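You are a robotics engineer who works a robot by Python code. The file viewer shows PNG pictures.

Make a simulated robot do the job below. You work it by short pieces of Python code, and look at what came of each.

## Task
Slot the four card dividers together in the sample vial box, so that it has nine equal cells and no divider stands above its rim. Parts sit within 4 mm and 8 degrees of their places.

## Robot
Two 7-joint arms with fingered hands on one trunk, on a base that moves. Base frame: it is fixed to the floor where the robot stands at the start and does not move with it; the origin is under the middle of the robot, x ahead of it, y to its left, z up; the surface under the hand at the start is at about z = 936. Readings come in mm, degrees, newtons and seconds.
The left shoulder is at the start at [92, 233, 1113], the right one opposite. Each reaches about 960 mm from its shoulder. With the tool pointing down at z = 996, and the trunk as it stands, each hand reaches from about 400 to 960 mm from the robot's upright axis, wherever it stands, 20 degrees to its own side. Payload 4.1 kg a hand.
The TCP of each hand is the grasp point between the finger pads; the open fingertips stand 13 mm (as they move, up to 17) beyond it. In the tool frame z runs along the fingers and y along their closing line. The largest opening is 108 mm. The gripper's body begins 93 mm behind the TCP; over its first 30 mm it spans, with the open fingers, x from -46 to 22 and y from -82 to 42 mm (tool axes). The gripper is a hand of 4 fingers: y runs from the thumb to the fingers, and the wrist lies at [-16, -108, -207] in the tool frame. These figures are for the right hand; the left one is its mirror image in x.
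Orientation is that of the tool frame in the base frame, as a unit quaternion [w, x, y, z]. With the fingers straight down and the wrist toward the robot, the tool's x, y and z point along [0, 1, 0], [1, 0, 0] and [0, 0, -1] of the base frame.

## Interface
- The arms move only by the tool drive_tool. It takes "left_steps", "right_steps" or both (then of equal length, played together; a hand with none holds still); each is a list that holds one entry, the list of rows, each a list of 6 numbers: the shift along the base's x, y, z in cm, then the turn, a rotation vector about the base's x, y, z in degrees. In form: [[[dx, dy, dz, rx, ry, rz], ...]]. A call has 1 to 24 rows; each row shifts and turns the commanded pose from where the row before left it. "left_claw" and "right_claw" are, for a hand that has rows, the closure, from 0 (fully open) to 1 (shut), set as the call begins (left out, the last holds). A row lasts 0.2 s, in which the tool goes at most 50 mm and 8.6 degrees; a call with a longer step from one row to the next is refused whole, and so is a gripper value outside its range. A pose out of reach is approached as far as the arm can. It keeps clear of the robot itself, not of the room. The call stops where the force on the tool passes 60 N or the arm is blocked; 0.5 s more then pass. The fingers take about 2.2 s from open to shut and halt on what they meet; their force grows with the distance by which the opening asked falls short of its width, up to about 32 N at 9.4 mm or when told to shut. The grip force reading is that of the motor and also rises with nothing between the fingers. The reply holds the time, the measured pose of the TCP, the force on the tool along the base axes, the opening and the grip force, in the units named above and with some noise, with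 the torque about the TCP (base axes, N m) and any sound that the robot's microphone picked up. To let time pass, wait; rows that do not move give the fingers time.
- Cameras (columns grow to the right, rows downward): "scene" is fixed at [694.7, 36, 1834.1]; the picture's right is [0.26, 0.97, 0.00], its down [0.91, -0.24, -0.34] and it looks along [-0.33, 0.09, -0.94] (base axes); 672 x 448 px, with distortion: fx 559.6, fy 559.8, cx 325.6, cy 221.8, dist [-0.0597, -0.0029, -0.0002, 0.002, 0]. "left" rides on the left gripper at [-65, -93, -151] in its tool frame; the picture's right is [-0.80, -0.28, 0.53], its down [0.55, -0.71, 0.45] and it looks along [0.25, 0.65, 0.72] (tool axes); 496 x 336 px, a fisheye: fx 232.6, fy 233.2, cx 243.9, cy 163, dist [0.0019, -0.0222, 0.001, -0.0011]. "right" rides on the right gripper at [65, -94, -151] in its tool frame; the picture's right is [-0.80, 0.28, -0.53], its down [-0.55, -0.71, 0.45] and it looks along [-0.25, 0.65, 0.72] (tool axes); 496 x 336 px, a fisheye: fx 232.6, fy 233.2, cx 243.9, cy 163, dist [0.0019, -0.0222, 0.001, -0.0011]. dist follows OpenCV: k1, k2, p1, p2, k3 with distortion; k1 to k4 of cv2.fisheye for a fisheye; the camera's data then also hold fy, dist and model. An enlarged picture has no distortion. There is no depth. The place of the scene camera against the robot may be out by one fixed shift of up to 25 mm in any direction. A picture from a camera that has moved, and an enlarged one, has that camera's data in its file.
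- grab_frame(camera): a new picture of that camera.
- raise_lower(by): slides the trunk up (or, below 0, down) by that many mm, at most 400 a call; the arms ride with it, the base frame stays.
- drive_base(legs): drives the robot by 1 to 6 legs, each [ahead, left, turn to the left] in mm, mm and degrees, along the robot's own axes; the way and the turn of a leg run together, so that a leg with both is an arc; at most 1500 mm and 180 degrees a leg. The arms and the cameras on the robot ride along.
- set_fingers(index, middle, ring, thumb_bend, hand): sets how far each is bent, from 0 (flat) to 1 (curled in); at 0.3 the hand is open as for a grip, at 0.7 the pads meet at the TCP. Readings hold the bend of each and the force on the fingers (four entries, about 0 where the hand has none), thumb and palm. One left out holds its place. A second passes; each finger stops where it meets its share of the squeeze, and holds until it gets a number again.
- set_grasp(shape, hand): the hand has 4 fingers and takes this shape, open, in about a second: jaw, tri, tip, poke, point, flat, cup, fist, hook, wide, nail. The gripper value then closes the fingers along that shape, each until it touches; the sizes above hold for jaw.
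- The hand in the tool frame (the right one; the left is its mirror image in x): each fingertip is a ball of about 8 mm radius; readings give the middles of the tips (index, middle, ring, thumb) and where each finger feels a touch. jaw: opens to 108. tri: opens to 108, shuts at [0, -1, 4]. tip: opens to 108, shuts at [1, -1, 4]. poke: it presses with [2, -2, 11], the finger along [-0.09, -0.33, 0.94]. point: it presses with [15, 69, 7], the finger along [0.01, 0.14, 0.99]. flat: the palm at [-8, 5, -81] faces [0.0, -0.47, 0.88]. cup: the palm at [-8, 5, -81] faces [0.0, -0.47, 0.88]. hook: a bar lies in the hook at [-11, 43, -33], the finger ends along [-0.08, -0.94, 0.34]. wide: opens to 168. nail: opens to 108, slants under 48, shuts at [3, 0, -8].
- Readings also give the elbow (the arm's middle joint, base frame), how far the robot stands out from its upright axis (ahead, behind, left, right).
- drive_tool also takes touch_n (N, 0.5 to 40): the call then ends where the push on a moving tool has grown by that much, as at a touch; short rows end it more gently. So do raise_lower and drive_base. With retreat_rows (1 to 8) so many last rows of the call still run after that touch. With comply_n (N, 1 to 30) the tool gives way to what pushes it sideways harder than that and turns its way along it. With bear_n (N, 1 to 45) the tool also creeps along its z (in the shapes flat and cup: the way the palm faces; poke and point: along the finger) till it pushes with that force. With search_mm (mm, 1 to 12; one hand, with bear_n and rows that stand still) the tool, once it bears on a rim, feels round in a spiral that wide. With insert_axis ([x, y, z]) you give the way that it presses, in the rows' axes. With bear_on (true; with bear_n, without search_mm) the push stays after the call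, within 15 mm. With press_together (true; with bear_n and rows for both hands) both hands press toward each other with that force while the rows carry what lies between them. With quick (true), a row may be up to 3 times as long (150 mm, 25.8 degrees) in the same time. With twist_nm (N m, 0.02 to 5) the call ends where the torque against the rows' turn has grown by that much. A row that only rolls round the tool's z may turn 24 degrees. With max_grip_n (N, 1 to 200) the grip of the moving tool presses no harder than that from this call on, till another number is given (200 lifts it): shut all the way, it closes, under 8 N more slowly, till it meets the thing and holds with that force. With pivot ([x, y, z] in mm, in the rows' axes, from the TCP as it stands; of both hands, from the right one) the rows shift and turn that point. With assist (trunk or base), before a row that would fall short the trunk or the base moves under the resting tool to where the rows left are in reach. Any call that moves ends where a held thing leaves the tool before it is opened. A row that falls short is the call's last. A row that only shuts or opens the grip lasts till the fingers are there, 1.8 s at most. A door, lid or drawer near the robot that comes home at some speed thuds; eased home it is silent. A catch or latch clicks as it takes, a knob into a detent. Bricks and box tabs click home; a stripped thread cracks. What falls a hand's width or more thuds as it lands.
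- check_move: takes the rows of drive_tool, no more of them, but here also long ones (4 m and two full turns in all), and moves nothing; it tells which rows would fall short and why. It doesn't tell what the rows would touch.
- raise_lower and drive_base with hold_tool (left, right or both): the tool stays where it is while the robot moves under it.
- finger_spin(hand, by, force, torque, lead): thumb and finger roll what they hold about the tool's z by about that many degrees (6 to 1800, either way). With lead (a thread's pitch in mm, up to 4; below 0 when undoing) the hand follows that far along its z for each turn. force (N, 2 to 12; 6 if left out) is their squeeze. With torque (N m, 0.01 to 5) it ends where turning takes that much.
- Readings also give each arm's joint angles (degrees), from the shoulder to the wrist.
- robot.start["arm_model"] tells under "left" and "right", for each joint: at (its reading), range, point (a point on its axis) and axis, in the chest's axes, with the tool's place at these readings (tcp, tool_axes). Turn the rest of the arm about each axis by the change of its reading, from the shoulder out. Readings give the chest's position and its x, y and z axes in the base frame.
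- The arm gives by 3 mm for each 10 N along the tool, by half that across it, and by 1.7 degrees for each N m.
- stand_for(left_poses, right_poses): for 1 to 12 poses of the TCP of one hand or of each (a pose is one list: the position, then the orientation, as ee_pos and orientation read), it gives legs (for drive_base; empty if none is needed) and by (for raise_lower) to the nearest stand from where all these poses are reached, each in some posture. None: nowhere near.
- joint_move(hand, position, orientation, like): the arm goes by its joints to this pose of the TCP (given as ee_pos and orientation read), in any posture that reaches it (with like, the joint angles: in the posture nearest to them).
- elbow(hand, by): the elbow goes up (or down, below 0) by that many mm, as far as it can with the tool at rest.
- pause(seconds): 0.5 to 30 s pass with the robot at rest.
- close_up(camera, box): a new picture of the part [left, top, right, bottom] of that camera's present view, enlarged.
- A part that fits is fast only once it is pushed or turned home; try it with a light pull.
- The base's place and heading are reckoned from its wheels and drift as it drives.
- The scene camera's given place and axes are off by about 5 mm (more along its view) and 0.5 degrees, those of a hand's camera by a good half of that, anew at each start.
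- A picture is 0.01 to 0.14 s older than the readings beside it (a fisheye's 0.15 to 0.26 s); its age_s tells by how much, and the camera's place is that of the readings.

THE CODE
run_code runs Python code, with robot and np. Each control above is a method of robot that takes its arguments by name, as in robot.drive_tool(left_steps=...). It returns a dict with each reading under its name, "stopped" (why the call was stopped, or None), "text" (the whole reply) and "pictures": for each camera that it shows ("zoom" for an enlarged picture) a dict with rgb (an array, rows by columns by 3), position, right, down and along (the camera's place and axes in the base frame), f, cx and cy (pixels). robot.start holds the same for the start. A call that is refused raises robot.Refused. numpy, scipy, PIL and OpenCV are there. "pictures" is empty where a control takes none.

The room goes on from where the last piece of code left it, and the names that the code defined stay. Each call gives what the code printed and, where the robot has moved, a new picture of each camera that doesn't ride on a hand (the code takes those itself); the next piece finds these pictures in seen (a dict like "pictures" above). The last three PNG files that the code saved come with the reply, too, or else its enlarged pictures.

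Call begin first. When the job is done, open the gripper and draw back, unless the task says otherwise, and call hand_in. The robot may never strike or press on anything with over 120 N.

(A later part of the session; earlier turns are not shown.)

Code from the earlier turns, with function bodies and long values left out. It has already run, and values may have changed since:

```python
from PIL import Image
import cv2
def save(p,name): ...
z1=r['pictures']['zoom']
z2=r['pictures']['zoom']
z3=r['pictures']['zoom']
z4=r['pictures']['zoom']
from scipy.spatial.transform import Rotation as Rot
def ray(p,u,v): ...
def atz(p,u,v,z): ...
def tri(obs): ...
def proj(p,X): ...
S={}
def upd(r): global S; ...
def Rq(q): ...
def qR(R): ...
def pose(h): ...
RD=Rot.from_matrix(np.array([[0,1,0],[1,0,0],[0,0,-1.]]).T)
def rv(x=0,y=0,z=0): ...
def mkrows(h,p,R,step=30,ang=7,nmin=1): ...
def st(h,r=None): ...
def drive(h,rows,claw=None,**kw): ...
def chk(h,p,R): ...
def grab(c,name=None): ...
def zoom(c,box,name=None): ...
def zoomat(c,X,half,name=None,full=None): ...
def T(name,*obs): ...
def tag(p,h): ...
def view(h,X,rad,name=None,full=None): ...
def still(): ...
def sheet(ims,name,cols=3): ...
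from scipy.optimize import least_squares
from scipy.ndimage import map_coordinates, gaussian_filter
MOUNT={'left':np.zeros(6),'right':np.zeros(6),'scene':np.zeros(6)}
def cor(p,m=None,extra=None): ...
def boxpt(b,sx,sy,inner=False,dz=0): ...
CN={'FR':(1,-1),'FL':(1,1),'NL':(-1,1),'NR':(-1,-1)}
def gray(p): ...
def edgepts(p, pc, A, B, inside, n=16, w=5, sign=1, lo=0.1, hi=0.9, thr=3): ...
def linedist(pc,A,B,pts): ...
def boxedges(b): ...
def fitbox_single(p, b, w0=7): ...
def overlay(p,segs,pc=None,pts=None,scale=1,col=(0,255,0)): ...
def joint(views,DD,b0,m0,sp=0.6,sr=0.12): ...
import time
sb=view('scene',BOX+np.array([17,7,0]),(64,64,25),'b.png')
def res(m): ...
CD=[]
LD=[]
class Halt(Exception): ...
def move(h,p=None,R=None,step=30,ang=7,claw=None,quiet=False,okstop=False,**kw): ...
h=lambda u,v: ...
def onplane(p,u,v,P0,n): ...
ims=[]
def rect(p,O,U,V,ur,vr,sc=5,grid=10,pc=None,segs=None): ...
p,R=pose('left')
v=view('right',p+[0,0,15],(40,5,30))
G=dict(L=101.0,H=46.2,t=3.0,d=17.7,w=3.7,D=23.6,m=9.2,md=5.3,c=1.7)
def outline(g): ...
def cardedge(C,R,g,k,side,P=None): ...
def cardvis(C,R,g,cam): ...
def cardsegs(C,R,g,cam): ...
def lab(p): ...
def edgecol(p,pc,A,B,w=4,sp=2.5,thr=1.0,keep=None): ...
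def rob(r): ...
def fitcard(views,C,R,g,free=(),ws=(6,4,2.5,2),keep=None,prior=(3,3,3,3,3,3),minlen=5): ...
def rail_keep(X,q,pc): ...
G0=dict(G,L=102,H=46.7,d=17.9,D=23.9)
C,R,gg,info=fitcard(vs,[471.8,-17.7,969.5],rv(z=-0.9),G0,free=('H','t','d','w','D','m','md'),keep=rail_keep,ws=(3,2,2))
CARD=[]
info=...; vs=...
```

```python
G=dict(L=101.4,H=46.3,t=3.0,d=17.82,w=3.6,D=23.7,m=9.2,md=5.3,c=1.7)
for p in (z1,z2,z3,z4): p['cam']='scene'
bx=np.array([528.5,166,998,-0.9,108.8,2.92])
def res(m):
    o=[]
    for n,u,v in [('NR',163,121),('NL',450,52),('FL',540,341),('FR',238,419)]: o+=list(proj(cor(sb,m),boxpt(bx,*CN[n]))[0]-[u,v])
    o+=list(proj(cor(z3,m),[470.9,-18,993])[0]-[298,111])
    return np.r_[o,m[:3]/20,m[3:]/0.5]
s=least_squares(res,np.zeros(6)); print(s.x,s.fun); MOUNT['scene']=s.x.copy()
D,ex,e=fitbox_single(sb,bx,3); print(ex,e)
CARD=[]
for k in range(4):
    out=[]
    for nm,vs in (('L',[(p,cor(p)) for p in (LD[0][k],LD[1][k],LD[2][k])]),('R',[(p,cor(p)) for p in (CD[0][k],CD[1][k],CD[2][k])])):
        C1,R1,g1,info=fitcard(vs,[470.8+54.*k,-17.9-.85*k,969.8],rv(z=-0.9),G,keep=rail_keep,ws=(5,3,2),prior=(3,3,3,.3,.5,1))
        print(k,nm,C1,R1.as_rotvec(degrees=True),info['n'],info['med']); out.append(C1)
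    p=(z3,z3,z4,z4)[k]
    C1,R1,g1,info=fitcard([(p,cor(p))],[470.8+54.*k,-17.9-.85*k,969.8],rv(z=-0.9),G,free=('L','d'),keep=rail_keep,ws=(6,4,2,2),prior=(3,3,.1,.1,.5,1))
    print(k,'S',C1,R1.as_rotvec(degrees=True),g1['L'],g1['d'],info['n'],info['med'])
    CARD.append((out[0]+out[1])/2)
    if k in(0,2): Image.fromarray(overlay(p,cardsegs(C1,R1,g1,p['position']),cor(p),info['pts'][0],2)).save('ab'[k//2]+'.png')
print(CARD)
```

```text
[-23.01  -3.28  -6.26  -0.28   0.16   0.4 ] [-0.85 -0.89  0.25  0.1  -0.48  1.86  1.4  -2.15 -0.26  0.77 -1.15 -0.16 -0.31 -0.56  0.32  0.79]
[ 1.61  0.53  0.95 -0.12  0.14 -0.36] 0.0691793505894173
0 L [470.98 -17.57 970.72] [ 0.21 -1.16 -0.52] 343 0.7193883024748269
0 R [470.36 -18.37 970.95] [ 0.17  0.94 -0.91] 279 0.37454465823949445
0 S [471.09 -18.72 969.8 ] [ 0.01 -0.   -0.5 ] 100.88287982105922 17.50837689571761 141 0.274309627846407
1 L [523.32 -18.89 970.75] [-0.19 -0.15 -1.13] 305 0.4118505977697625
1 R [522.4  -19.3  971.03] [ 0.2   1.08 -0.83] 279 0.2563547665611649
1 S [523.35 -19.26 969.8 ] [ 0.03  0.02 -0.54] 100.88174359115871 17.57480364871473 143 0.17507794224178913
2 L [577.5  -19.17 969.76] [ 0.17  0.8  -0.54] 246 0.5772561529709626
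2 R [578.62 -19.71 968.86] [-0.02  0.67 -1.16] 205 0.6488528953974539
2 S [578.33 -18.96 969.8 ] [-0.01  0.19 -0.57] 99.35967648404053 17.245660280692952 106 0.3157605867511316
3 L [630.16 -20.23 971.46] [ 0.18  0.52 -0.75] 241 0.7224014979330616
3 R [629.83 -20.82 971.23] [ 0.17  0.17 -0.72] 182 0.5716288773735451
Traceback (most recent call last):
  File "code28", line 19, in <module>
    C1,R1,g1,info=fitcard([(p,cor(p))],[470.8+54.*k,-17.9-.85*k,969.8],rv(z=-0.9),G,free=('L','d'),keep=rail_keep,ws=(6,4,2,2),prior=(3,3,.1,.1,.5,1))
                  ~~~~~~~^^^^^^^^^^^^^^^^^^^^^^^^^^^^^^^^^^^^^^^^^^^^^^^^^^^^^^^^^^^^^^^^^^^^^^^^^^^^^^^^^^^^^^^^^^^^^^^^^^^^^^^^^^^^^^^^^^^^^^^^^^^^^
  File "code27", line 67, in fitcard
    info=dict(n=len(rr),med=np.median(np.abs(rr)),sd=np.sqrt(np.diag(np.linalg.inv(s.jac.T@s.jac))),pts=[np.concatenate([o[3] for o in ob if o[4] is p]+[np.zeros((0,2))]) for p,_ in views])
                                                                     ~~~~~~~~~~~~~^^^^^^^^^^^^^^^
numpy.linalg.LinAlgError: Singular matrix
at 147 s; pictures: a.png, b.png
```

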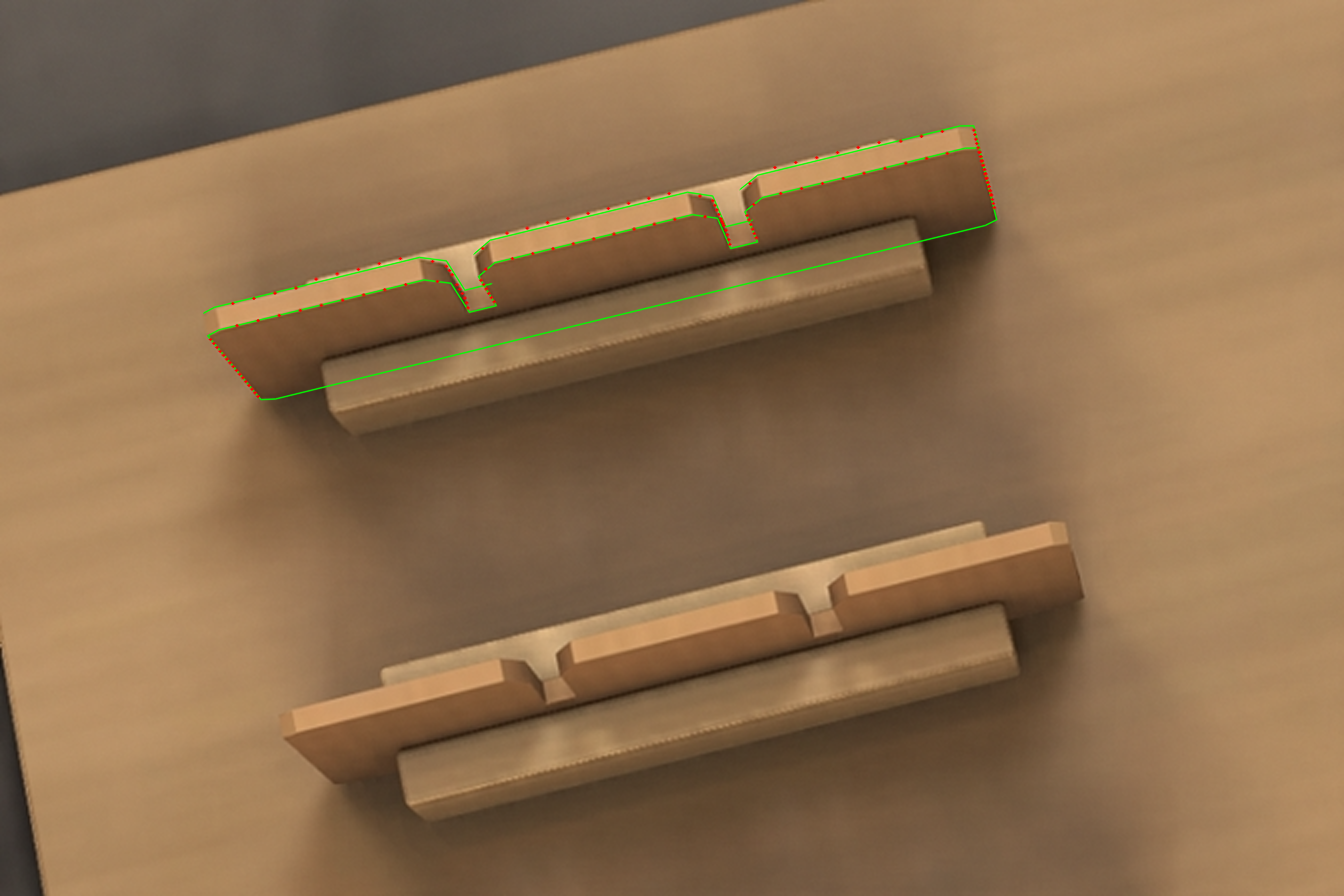

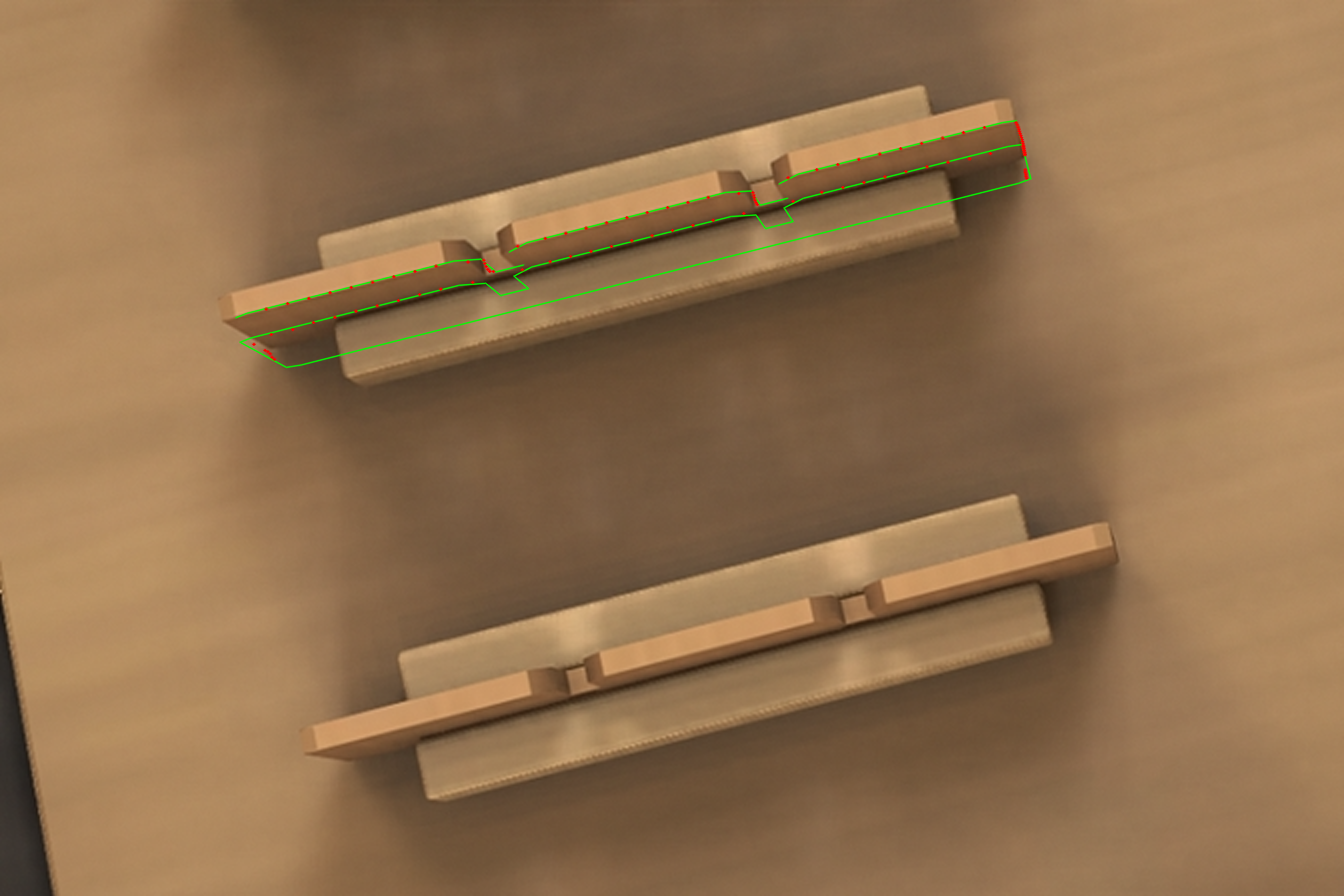

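```python
G=dict(L=100.9,H=46.0,t=3.0,d=17.6,w=3.6,D=23.5,m=9.2,md=5.3,c=1.7)
CARD=[np.array([470.9+52.4*k,-18.2-0.7*k,970.]) for k in range(4)]
YAW=-0.8
move('right',[600,-260,1250],rv(x=80)*RD)
RL=rv(z=YAW)*RD
move('left',[472,-18,1060],RL,claw=0.8); print(S['left_joint angles'])
move('left',[471.8,-18.2,1015],RL,step=15); still(); st('left')
def tips(h):
    p,R=pose(h); return p+R.apply(np.array(S[h+'_fingertips']))
print(tips('left'))
v=view('left',CARD[0]+[0,0,8],(8,55,30))
C,R,_,info=fitcard([(v,cor(v))],CARD[0],rv(z=YAW),G,keep=rail_keep,ws=(5,3,2),prior=(3,3,1,.3,.5,1)); print(C,R.as_rotvec(degrees=True),info['n'],info['med'])
Image.fromarray(overlay(v,cardsegs(C,R,G,v['position']),cor(v),info['pts'][0],2)).save('a.png')
```

```text
right t 149.5 p [ 599.4 -259.2 1251.1] rot [80.31  0.    0.09] F [-0.3, 0.9, -0.3] T [0.03, 0.01, 0.0] w 102.0 gf 0.1 stop None
left t 151.9 p [ 470.4  -17.  1059.9] rot [ 0.08  0.08 -0.65] F [0.2, -0.3, -0.2] T [-0.02, -0.02, 0.01] w 20.7 gf 0.0 stop None
[87.9, 39.1, -76.3, 129.4, 55.9, -96.1, 106.7]
left t 153.0 p [ 472.6  -18.3 1015.2] rot [ 0.16  0.16 -0.65] F [0.6, 0.3, -0.2] T [0.0, 0.0, 0.02] w 20.7 gf 0.1 stop None
left t 153.5 p [ 472.2  -17.8 1015.2] rot [ 0.08  0.08 -0.65] F [0.0, -0.3, 0.9] T [0.0, 0.03, -0.04] w 20.7 gf 0.0 stop None
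[[ 489.99  -27.1  1011.26]
 [ 490.5    -8.5  1011.49]
 [ 464.39    8.91 1075.35]
 [ 453.11  -16.88 1012.83]]
[470.03 -18.37 969.49] [ 0.19 -0.15 -0.91] 56 0.6411451848694719
at 153 s; pictures: scene, a.png
```

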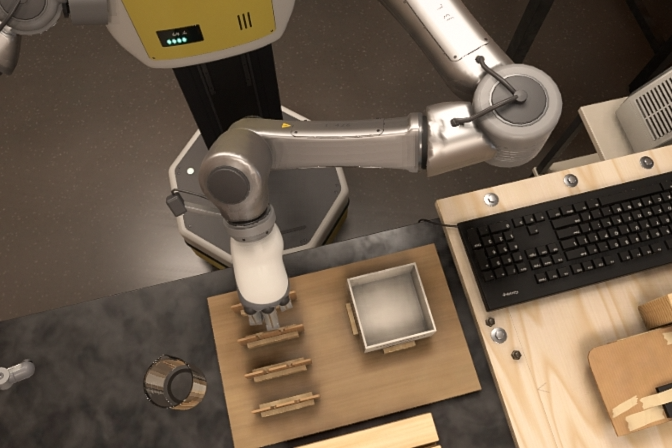

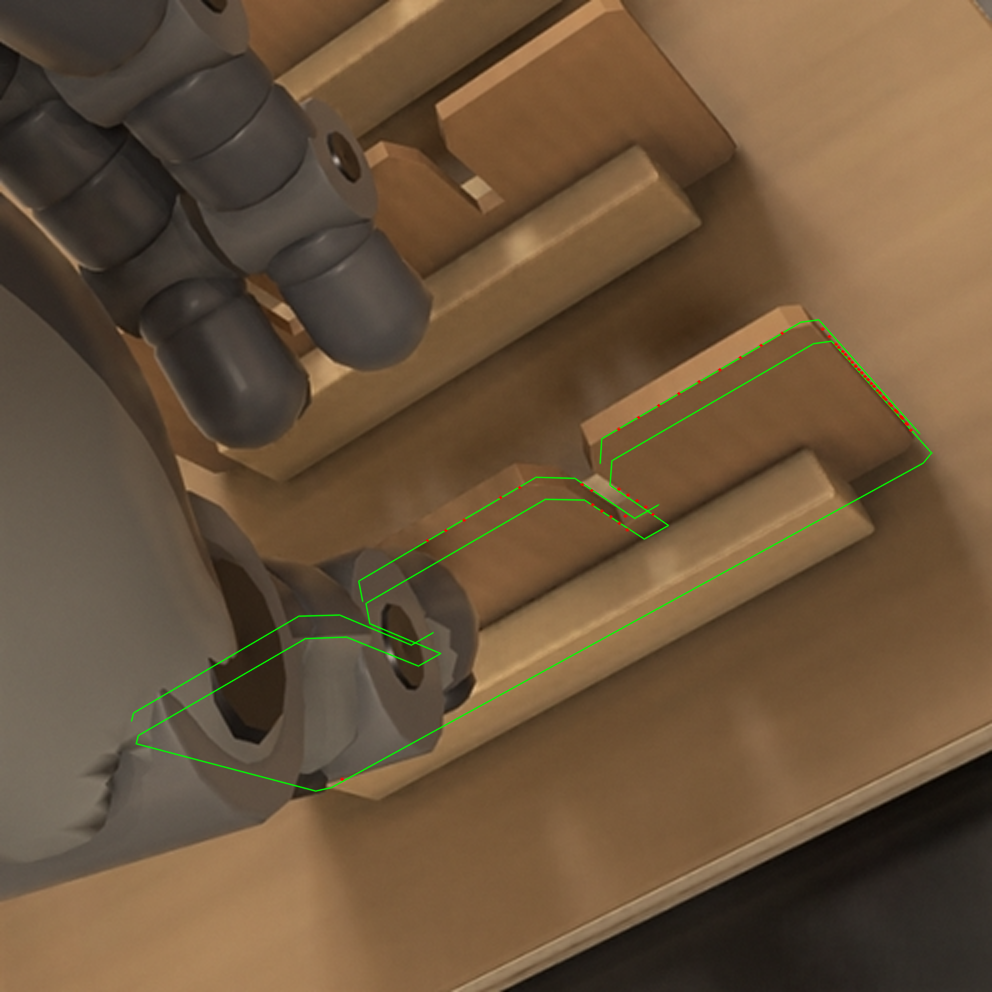

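```python
def score(views,C,R,g,keep=None):
    sc=0
    for p,pc in views:
        im=lab(p);H,W=im.shape[:2]
        for k,sd,ty in cardvis(C,R,g,pc['position']):
            A,B=cardedge(C,R,g,k,sd); n=max(1,int(np.linalg.norm(B-A)/1.5)); X=A+np.outer((np.arange(n)+.5)/n,B-A)
            uv=proj(pc,X); ab=proj(pc,np.array([A,B])); d=ab[1]-ab[0]; ln=np.linalg.norm(d)
            if ln<3: continue
            nr=np.array([-d[1],d[0]])/ln
            ok=(uv[:,0]>3)&(uv[:,0]<W-3)&(uv[:,1]>3)&(uv[:,1]<H-3)
            if keep: ok&=np.array([keep(x_,q,pc) for x_,q in zip(X,uv)])
            if not ok.any(): continue
            u1=(uv[ok]+1.5*nr).astype(np.float32);u2=(uv[ok]-1.5*nr).astype(np.float32)
            a=cv2.remap(im,u1[None,:,0],u1[None,:,1],cv2.INTER_LINEAR)[0];b=cv2.remap(im,u2[None,:,0],u2[None,:,1],cv2.INTER_LINEAR)[0]
            sc+=np.sum(np.minimum(np.linalg.norm(a-b,axis=1),10)*(np.maximum(a[:,1],b[:,1])>24))*ln/n
    return sc
def fitcard2(views,C,R,g,keep=None,rng=((-4,4),(-3,3),(0,0)),stp=0.7,ws=(3,2,2),**kw):
    best=(-1,None)
    for a in np.arange(rng[0][0],rng[0][1]+.01,stp):
        for b in np.arange(rng[1][0],rng[1][1]+.01,stp):
            for c in np.arange(rng[2][0],rng[2][1]+.01,stp):
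                Ci=np.array(C)+R.apply([a,b,c]); s=score(views,Ci,R,g,keep)
                if s>best[0]: best=(s,Ci)
    return fitcard(views,best[1],R,g,keep=keep,ws=ws,**kw)
def drawtips(im,pc,T,scale=2):
    for X in T:
        q=(proj(pc,X)[0]+.5)*scale-.5; o=np.array(pc['position']); dd=X-o; n1=np.cross(dd,[0,0,1.]);n1/=np.linalg.norm(n1);n2=np.cross(dd,n1);n2/=np.linalg.norm(n2)
        th=np.linspace(0,2*np.pi,40); c=(proj(pc,X+8*(np.outer(np.cos(th),n1)+np.outer(np.sin(th),n2)))+.5)*scale-.5
        cv2.polylines(im,[c.astype(np.int32)],True,(0,200,255),1,cv2.LINE_AA)
    return im
t=time.time()
C,R,_,info=fitcard2([(v,cor(v))],CARD[0],rv(z=YAW),G,keep=rail_keep,prior=(3,3,3,.3,.5,1)); print(C,R.as_rotvec(degrees=True),info['n'],info['med'],info['sd'],time.time()-t)
Image.fromarray(drawtips(overlay(v,cardsegs(C,R,G,v['position']),cor(v),info['pts'][0],2),cor(v),tips('left')[[0,1,3]])).save('a.png')
```

```text
[471.08 -17.89 972.93] [ 0.04  0.05 -0.79] 81 0.3363832710763445 [0.36 0.12 0.69 0.23 0.47 0.23] 1.3922178745269775
at 153 s; pictures: a.png
```

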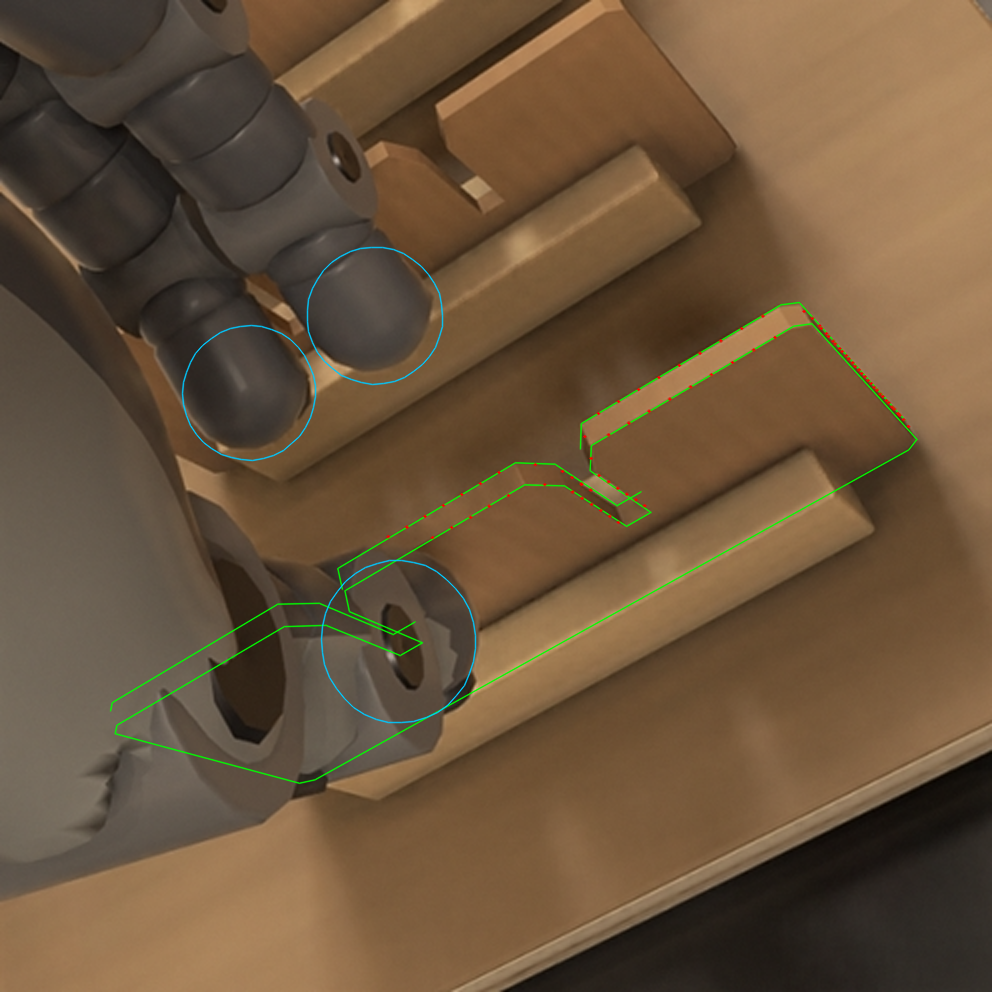

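```python
move('left',[471.7,-18.0,990.5],RL,step=6,touch_n=3)
drive('left',[[0]*6]*3,0.92); st('left')
drive('left',[[0]*6]*6,1.0,max_grip_n=12); still(); st('left')
print(S['left_fingertips'],S['left_finger forces'],S.get('left_touch'),S.get('left_mean force'))
v=view('left',CARD[0]+[0,0,5],(8,55,27))
C,R,_,info=fitcard2([(v,cor(v))],CARD[0],rv(z=YAW),G,keep=rail_keep,prior=(3,3,3,.3,.5,1)); print(C,R.as_rotvec(degrees=True),info['n'],info['med'],info['sd'])
Image.fromarray(drawtips(overlay(v,cardsegs(C,R,G,v['position']),cor(v),info['pts'][0],2),cor(v),tips('left')[[0,1,3]])).save('a.png')
```

```text
left t 154.9 p [471.8 -17.8 989.8] rot [ 0.08  0.08 -0.65] F [0.1, 0.1, -0.1] T [-0.02, 0.01, 0.04] w 20.7 gf 0.1 stop None
left t 157.2 p [471.9 -17.8 989.8] rot [ 0.08  0.08 -0.65] F [0.1, -0.9, 0.6] T [0.02, -0.01, -0.02] w 10.7 gf 0.0 stop stopped in row 3 (left hand): the held thing left the tool; the commanded pose is now the measured one
left t 160.3 p [471.9 -17.7 990. ] rot [ 0.08  0.08 -0.65] F [-0.1, 0.3, 0.6] T [-0.04, -0.02, -0.01] w 0.0 gf 11.2 stop None
[[-10.2, 6.5, 4.7], [8.3, 6.4, 4.2], [28.1, -3.6, -71.3], [-0.8, -8.4, 2.6]] [6.8, 4.6, 0.1, 0.1, 11.0, 0.0] [[-10.2, 0.0, 4.8], [9.0, 0.9, 4.2], None, [-1.2, -1.8, 3.6]] [0.68, 0.19, 0.29]
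[471.19 -17.97 972.79] [ 0.08  0.21 -0.7 ] 78 0.49361621917586773 [0.25 0.12 0.55 0.2  0.41 0.26]
at 160 s; pictures: scene, a.png
```

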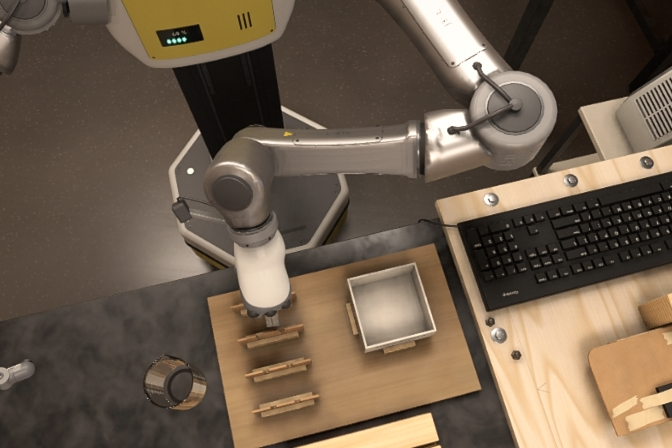

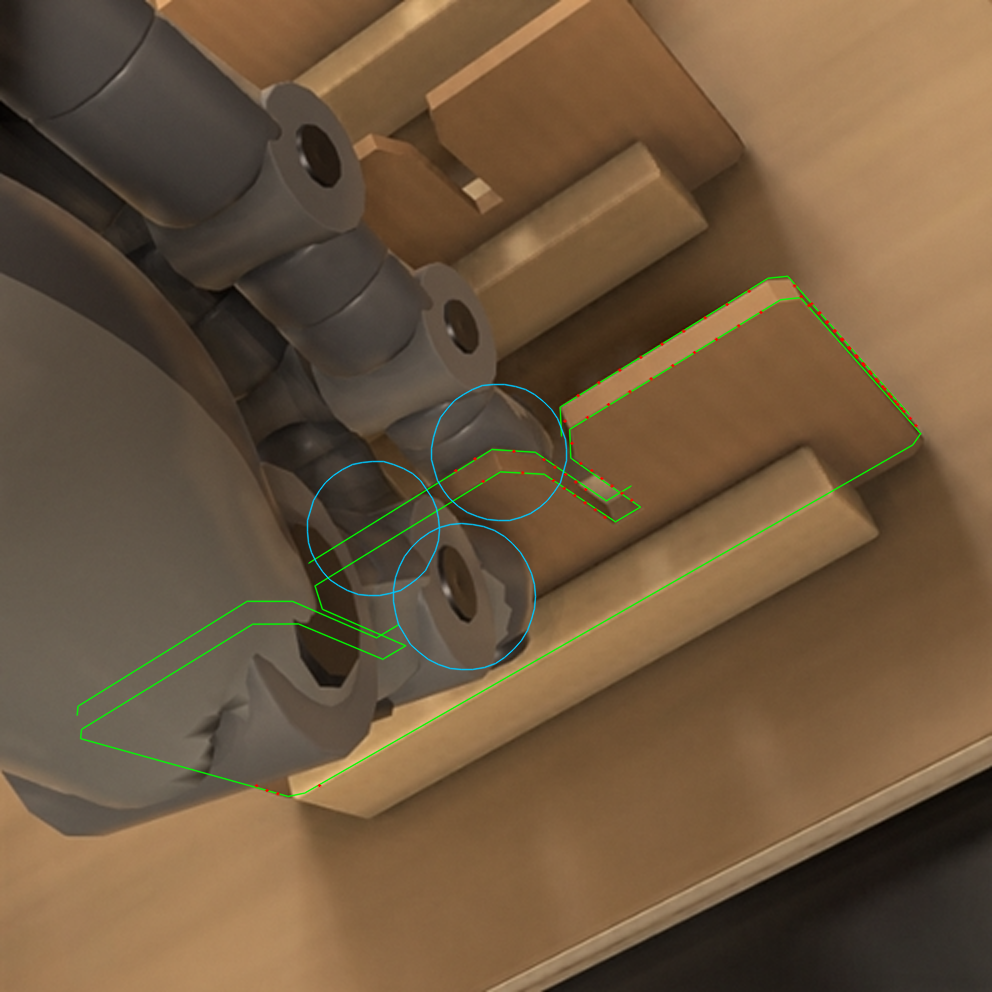

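```python
p0,R0=pose('left'); print('in tool before',R0.inv().apply(C-p0),(R*rv(z=YAW).inv()).as_rotvec(degrees=True))
move('left',p0+[0,0,25],None,step=5,touch_n=6)
move('left',p0+[0,0,75],None,step=12); still(); st('left')
print(S['left_fingertips'],S['left_finger forces'],S.get('left_touch'),S.get('left_mean force'))
HELD={'left':(R0.inv().apply(C-p0),R0.inv()*R)}
def heldpose(h):
    p,R=pose(h); return p+R.apply(HELD[h][0]),R*HELD[h][1]
def show(vs,C,R,info,name,scale=2,extra=None):
    sheet([overlay(p,cardsegs(C,R,G,pc['position'])+(extra or []),pc,pt,scale) for (p,pc),pt in zip(vs,info['pts'])],name)
Ch,Rh=heldpose('left')
v=view('left',Ch,(8,55,27)); vs=[(v,cor(v))]
C,R,_,info=fitcard2(vs,Ch,Rh,G,prior=(1,3,3,3,5,3),rng=((-3,3),(-1,1),(0,0)),ws=(5,3,2)); print(Ch,C,R.as_rotvec(degrees=True),info['n'],info['med'],info['sd'])
show(vs,C,R,info,'a.png')
sv=view('scene',Ch+[23,3,6],(25,60,27),'b.png')
```

```text
in tool before [-0.3  -0.68 17.21] [0.08 0.21 0.1 ]
left t 161.8 p [ 471.9  -16.8 1015. ] rot [ 0.    0.16 -0.65] F [0.2, 0.2, 0.0] T [0.0, -0.01, -0.02] w 0.0 gf 12.2 stop None
left t 163.3 p [ 473.3  -20.  1064.6] rot [ 0.08  0.08 -0.65] F [0.0, 0.1, -0.4] T [0.0, -0.01, -0.04] w 0.0 gf 11.6 stop None
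left t 163.8 p [ 473.   -19.7 1064.6] rot [ 0.08  0.08 -0.65] F [-0.2, 0.2, 0.1] T [0.0, 0.01, -0.02] w 0.0 gf 12.3 stop None
[[-10.2, 6.5, 4.7], [8.3, 6.4, 4.2], [28.1, -3.6, -71.3], [-0.8, -8.4, 2.6]] [5.9, 4.9, 0.0, 0.0, 10.8, 0.1] [[-10.3, 0.2, 4.1], [9.0, 0.9, 3.6], None, [-1.0, -2.6, 3.4]] [0.1, 0.02, 0.03]
[ 472.29  -19.97 1047.39] [ 470.12  -18.93 1047.21] [ 1.64  3.66 -1.81] 112 0.14457704025987145 [0.21 0.09 0.42 0.2  0.15 0.13]
at 164 s; pictures: scene, a.png, b.png
```

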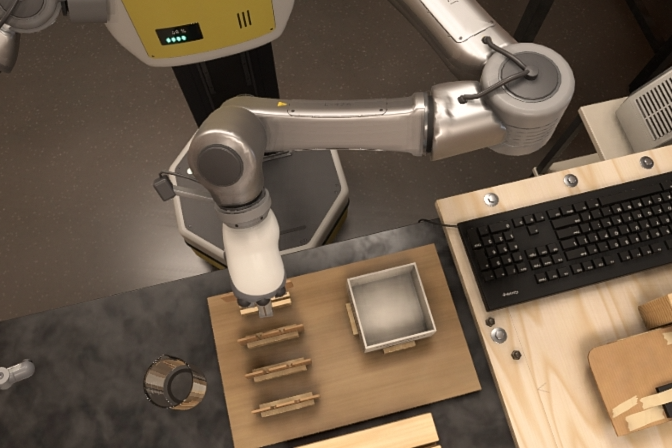

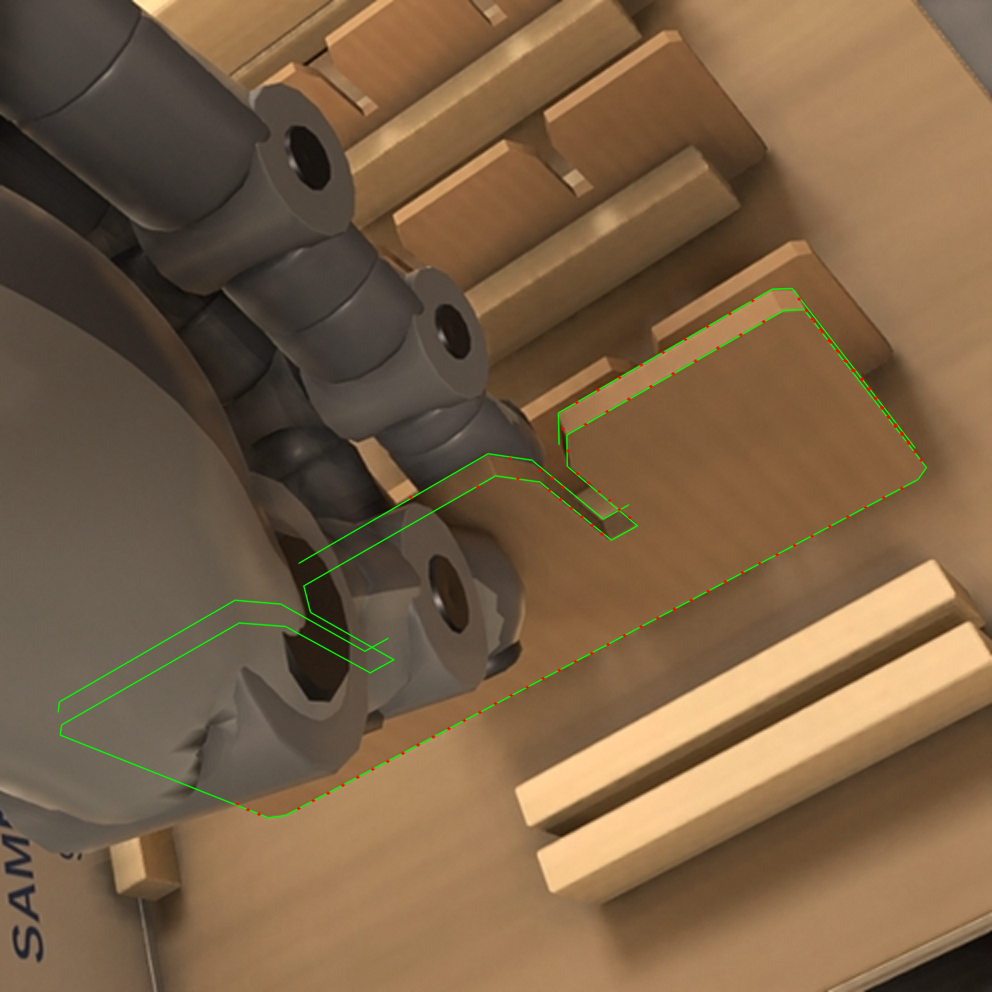

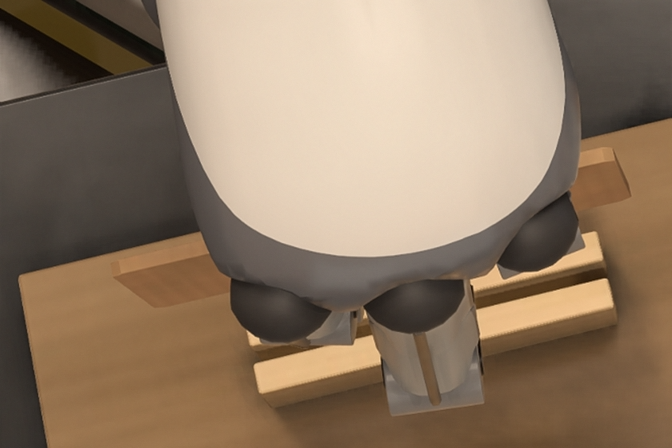

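```python
def sethold(h,C,R):
    p,Rt=pose(h); HELD[h]=(Rt.inv().apply(C-p),Rt.inv()*R)
sethold('left',C,R)
def tcpfor(h,C,R):
    Rt=R*HELD[h][1].inv(); return np.array(C)-Rt.apply(HELD[h][0]),Rt
RB=rv(z=bx[3]); OB=bx[:3].copy()
def B2W(l): return OB+RB.apply(l)
def W2B(X): return RB.inv().apply(np.array(X)-OB)
move('left',*tcpfor('left',B2W([17.6,0,50]),RB),step=20); still(); print(S['left_joint angles'])
def boxcam(p,w0=5,sr=0.15,ex0=None,keep=None):
    ex=np.zeros(6) if ex0 is None else ex0; E=boxedges(bx)
    for w in (w0,3,2):
        pc=cor(p,None,ex); D=[edgepts(p,pc,*e,w=w,n=24,lo=.05,hi=.95,thr=2.5) for e in E]
        if keep: D=[d[keep(d)] if len(d) else d for d in D]
        def f(x):
            q=cor(p,None,x); return np.r_[np.concatenate([rob(linedist(q,e[0],e[1],d)/0.4) for e,d in zip(E,D)])*0.5,x[:3]/2,x[3:]/sr]
        s=least_squares(f,ex); ex=s.x
    q=cor(p,None,ex); rr=np.concatenate([linedist(q,e[0],e[1],d) for e,d in zip(E,D)])
    return ex,np.concatenate(D),[len(d) for d in D],np.median(np.abs(rr))
exS,_,n,e=boxcam(sb,3,0.5); print('scene',exS,n,e)
def measure(h='left',name='a.png',keep=None,rng=((-2,2),(-1,1),(0,0)),Rref=None,update=True):
    Ch,Rh=heldpose(h); f=grab(h)
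    vb=view(h,B2W([0,0,-5]),(58,58,8),full=f); ex,pts,n,e=boxcam(vb); print('cam corr',ex,n,round(e,2))
    v=view(h,Ch,(6,53,25) if abs(Rh.apply([0,1,0])[1])>.7 else (53,6,25),full=f); vs=[(v,cor(v,None,ex))]
    C,R,_,info=fitcard2(vs,Ch+ex[:3],Rh,G,prior=(2,2,2,2,3,2),rng=rng,ws=(4,2.5,2),keep=keep)
    Rref=Rref or RB
    print('card in box',W2B(C),'rot',(RB.inv()*R*Rref.inv()*RB).as_rotvec(degrees=True),'pred',W2B(Ch),info['n'],round(info['med'],2),info['sd'])
    sheet([overlay(vb,boxedges(bx),cor(vb,None,ex),pts,1.5),overlay(v,cardsegs(C,R,G,v['position']),vs[0][1],info['pts'][0],1.5)],name)
    if update: sethold(h,C,R)
    return C,R
C,R=measure()
def sceneview(C,R,name='b.png',half=(62,62,25),others=()):
    sv=view('scene',B2W([23,3,-5]),half); pc=cor(sv,None,exS)
    segs=cardsegs(C,R,G,pc['position']) if C is not None else []
    for c_,r_ in others: segs=segs+cardsegs(c_,r_,G,pc['position'])
    sheet([sv['rgb'],overlay(sv,segs+boxedges(bx),pc)],name); return sv,pc
sceneview(C,R)
```

```text
left t 166.3 p [ 547.6  165.5 1065.4] rot [-1.54 -3.48  0.  ] F [0.3, -0.8, 0.6] T [0.03, 0.01, -0.02] w 0.0 gf 12.0 stop None
[78.7, 65.7, -73.2, 129.3, 51.6, -77.8, 87.1]
scene [ 0.84  0.15  1.1  -0.1   0.09 -0.37] [24, 24, 24, 24, 24, 24, 24, 24] 0.02070160692478941
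cam corr [-0.23 -1.57 -0.5  -0.03  0.02  0.02] [3, 21, 24, 24, 4, 21, 24, 24] 0.02
card in box [19.05 -1.96 48.4 ] rot [-0.71  0.37 -0.94] pred [17.6   0.01 49.85] 71 0.1 [0.82 0.49 1.35 0.54 0.37 0.29]
at 167 s; pictures: scene, a.png, b.png
```

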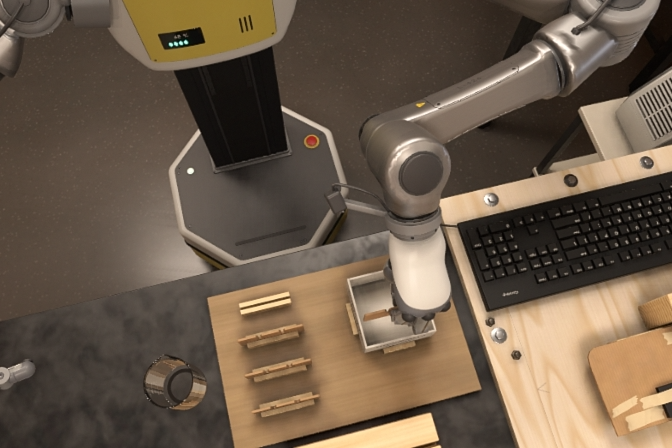

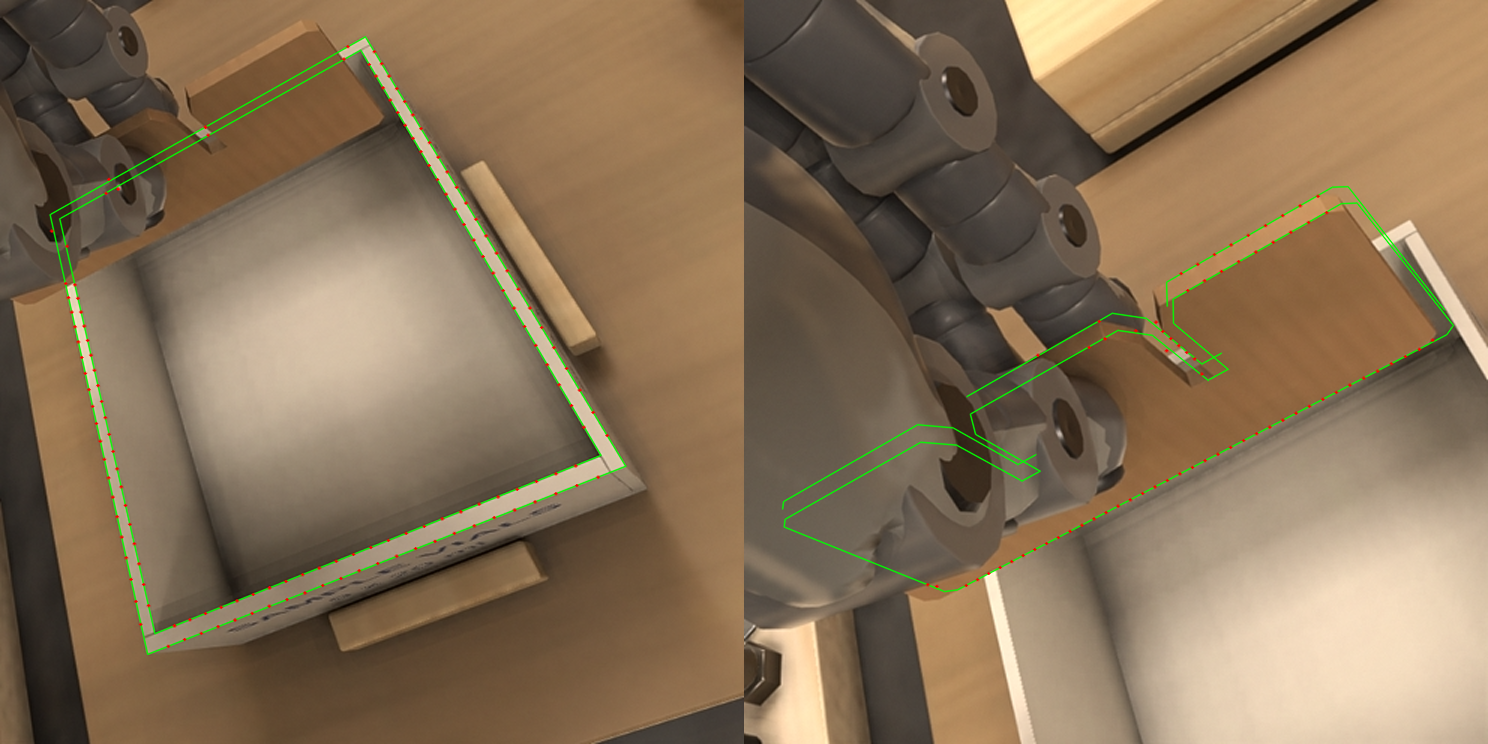

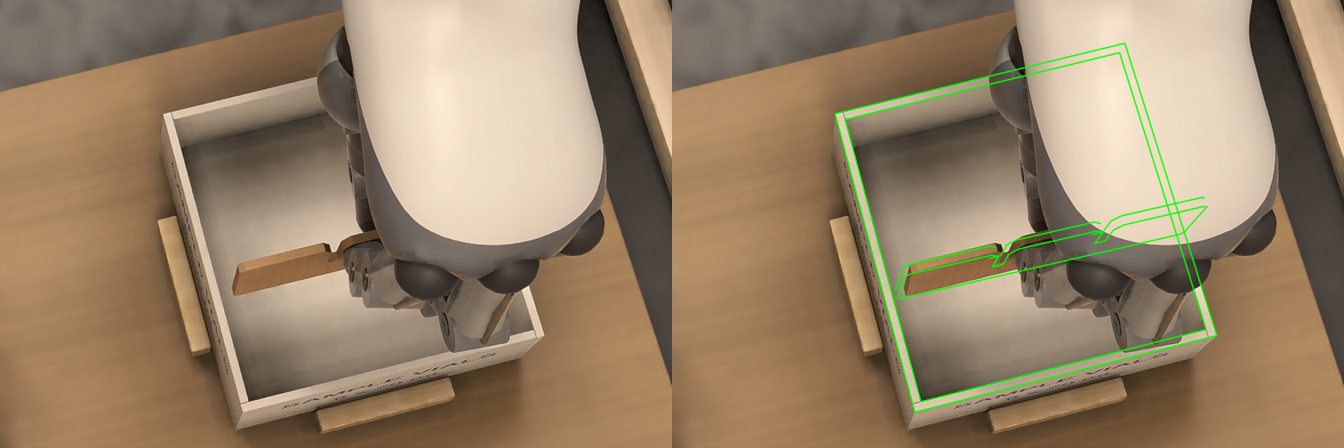

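```python
def camR(pc): 
    return Rot.from_matrix(np.array([pc['right'],pc['down'],pc['along']]).T)
INCAM={}
def setcam(h,pc,C,R):
    Rc=camR(pc); INCAM[h]=(Rc.inv().apply(C-pc['position']),Rc.inv()*R)
def fromcam(h,pc):
    Rc=camR(pc); return pc['position']+Rc.apply(INCAM[h][0]),Rc*INCAM[h][1]
vv=v; setcam('left',cor(vv),np.array([470.12,-18.93,1047.21]),rv(1.64,3.66,-1.81))
def measure(h='left',name='a.png',keep=None,rng=((-1.4,1.4),(-1.4,1.4),(0,0)),Rref=None,update=True,prior=(1,1,1,1,1.5,1),ws=(4,2.5,2)):
    f=tag(grab(h),h); 
    vb=view(h,B2W([0,0,-5]),(58,58,8),full=f); ex,pts,n,e=boxcam(vb); print('cam corr',ex,n,round(e,2))
    Ch,Rh=fromcam(h,cor(vb,None,ex))
    v=view(h,Ch,(6,56,25) if abs(Rh.apply([0,1,0])[1])>.7 else (56,6,25),full=f); vs=[(v,cor(v,None,ex))]
    C,R,_,info=fitcard2(vs,Ch,Rh,G,prior=prior,rng=rng,ws=ws,keep=keep)
    Rref=Rref or RB
    print('card in box',W2B(C),'rot',(RB.inv()*R*Rref.inv()*RB).as_rotvec(degrees=True),'| pred',W2B(Ch),(RB.inv()*Rh*Rref.inv()*RB).as_rotvec(degrees=True),info['n'],round(info['med'],2),info['sd'])
    sheet([overlay(vb,boxedges(bx),cor(vb,None,ex),pts,1.5),overlay(v,cardsegs(C,R,G,v['position']),vs[0][1],info['pts'][0],1.5)],name)
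    if update: sethold(h,C,R); setcam(h,vs[0][1],C,R)
    global LAST; LAST=dict(vb=vb,v=v,ex=ex,C=C,R=R)
    return C,R
C,R=measure()
sv,pc=sceneview(C,R)
```

```text
cam corr [-0.24 -1.57 -0.5  -0.03  0.02  0.02] [3, 21, 24, 24, 4, 21, 24, 24] 0.02
card in box [18.09  0.25 50.27] rot [ 0.51  0.07 -0.29] | pred [18.49  0.35 49.45] [ 0.06  0.15 -0.12] 110 0.17 [0.24 0.08 0.41 0.22 0.15 0.15]
at 167 s; pictures: a.png, b.png
```

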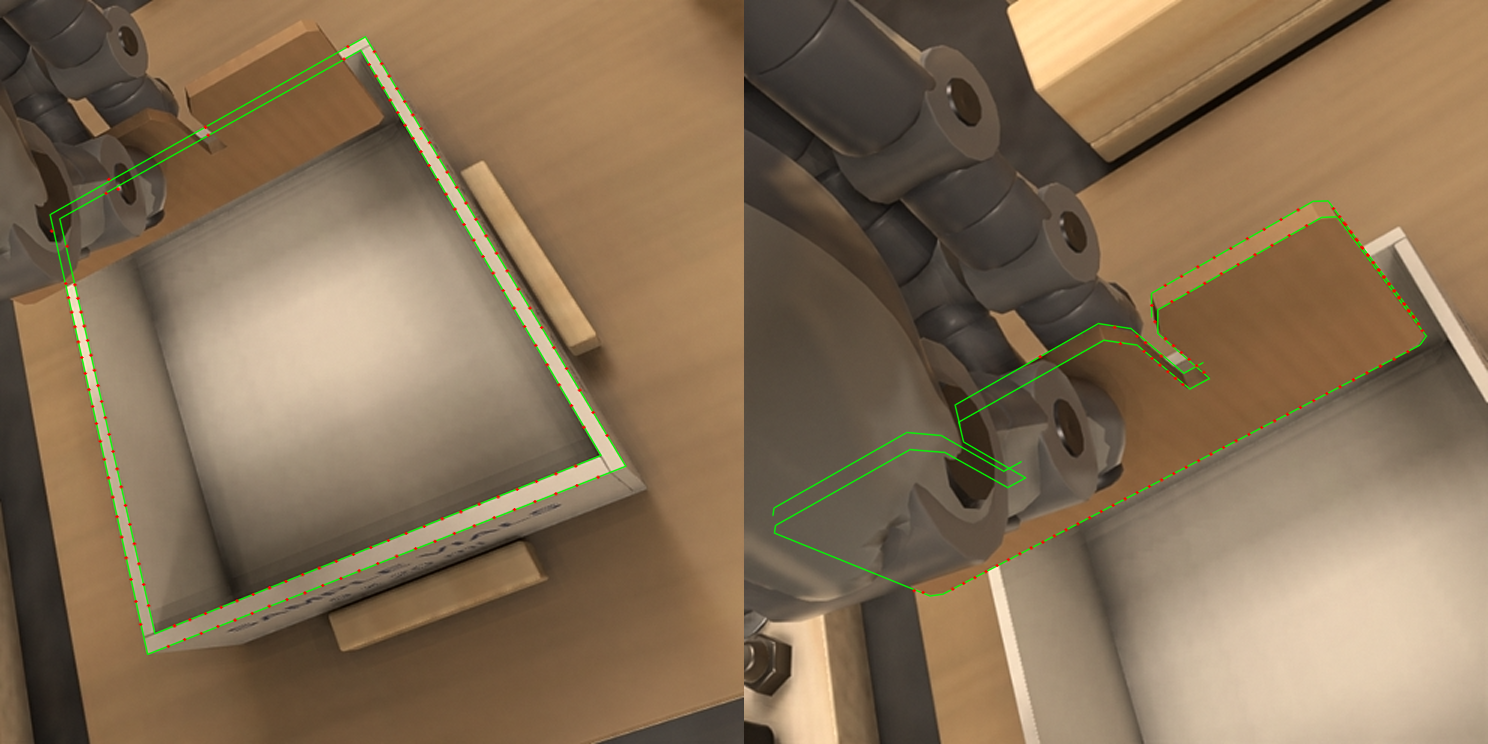

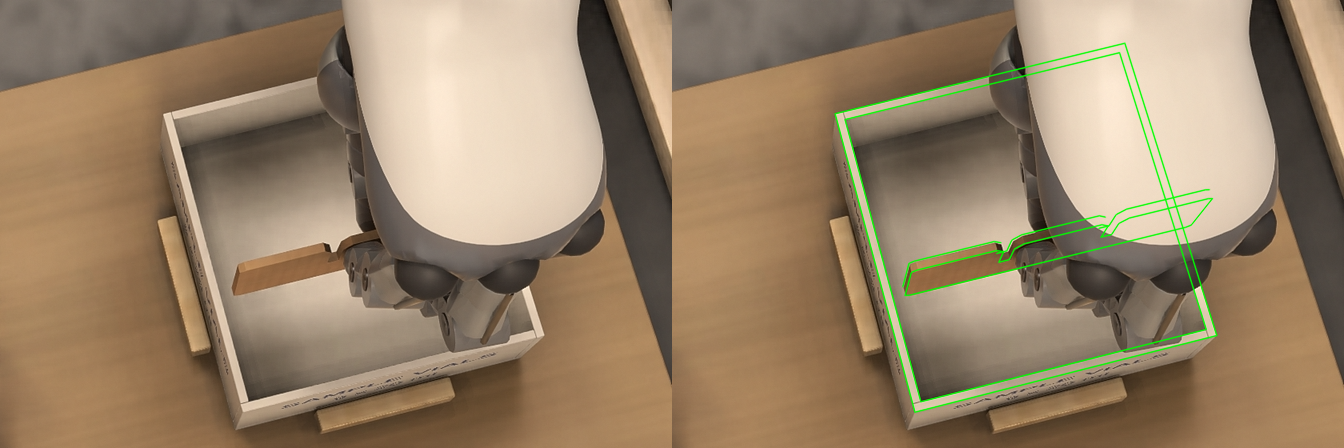

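```python
def nudge(h,C,R,Ct,Rt,n=None,step=6,**kw):
    p,_=pose(h); dR=Rt*R.inv()
    d=np.array(Ct)+dR.apply(p-C)-p; w=dR.as_rotvec(degrees=True)
    n=n or int(max(2,np.ceil(np.linalg.norm(d)/step),np.ceil(np.linalg.norm(w)/3)))
    r=drive(h,[[float(a) for a in list(d/n/10)+list(w/n)]]*n,**kw)
    if 'short by' in r['text']: st(h); raise Halt(r['text'])
    return r
def rel(h,d,step=3,**kw):
    d=np.array(d,float); n=int(max(1,np.ceil(np.linalg.norm(d)/step)))
    r=drive(h,[[float(a) for a in list(d/n/10)+[0,0,0]]]*n,**kw)
    if 'short by' in r['text']: st(h); raise Halt(r['text'])
    return r
def fs(h):
    print(' t',S['clock'],'p',S[h+'_ee_pos'],'F',S.get(h+'_mean force'),S[h+'_wrist_force'],'T',S[h+'_wrist_torque'],'fing',S[h+'_finger forces'],'w',S[h+'_grip_width'])
r=nudge('left',C,R,B2W([17.6,0,27]),RB); print(r['stopped']); still(); fs('left')
C,R=measure(); sv,pc=sceneview(C,R)
```

```text
None
 t 168.6 p [547.6, 166.4, 1043.0] F [-0.17, 0.0, -0.43] [0.7, 0.3, 0.3] T [0.03, 0.01, 0.01] fing [6.0, 4.7, 0.1, 0.0, 10.6, 0.0] w 0.0
cam corr [-0.5   0.56 -0.7  -0.09 -0.02 -0.04] [6, 18, 20, 24, 14, 19, 0, 24] 0.04
card in box [18.55  0.49 27.1 ] rot [-0.11 -0.31  0.21] | pred [18.63  0.5  27.15] [-0.12 -0.3   0.22] 111 0.39 [0.21 0.08 0.37 0.19 0.15 0.13]
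at 169 s; pictures: scene, a.png, b.png
```

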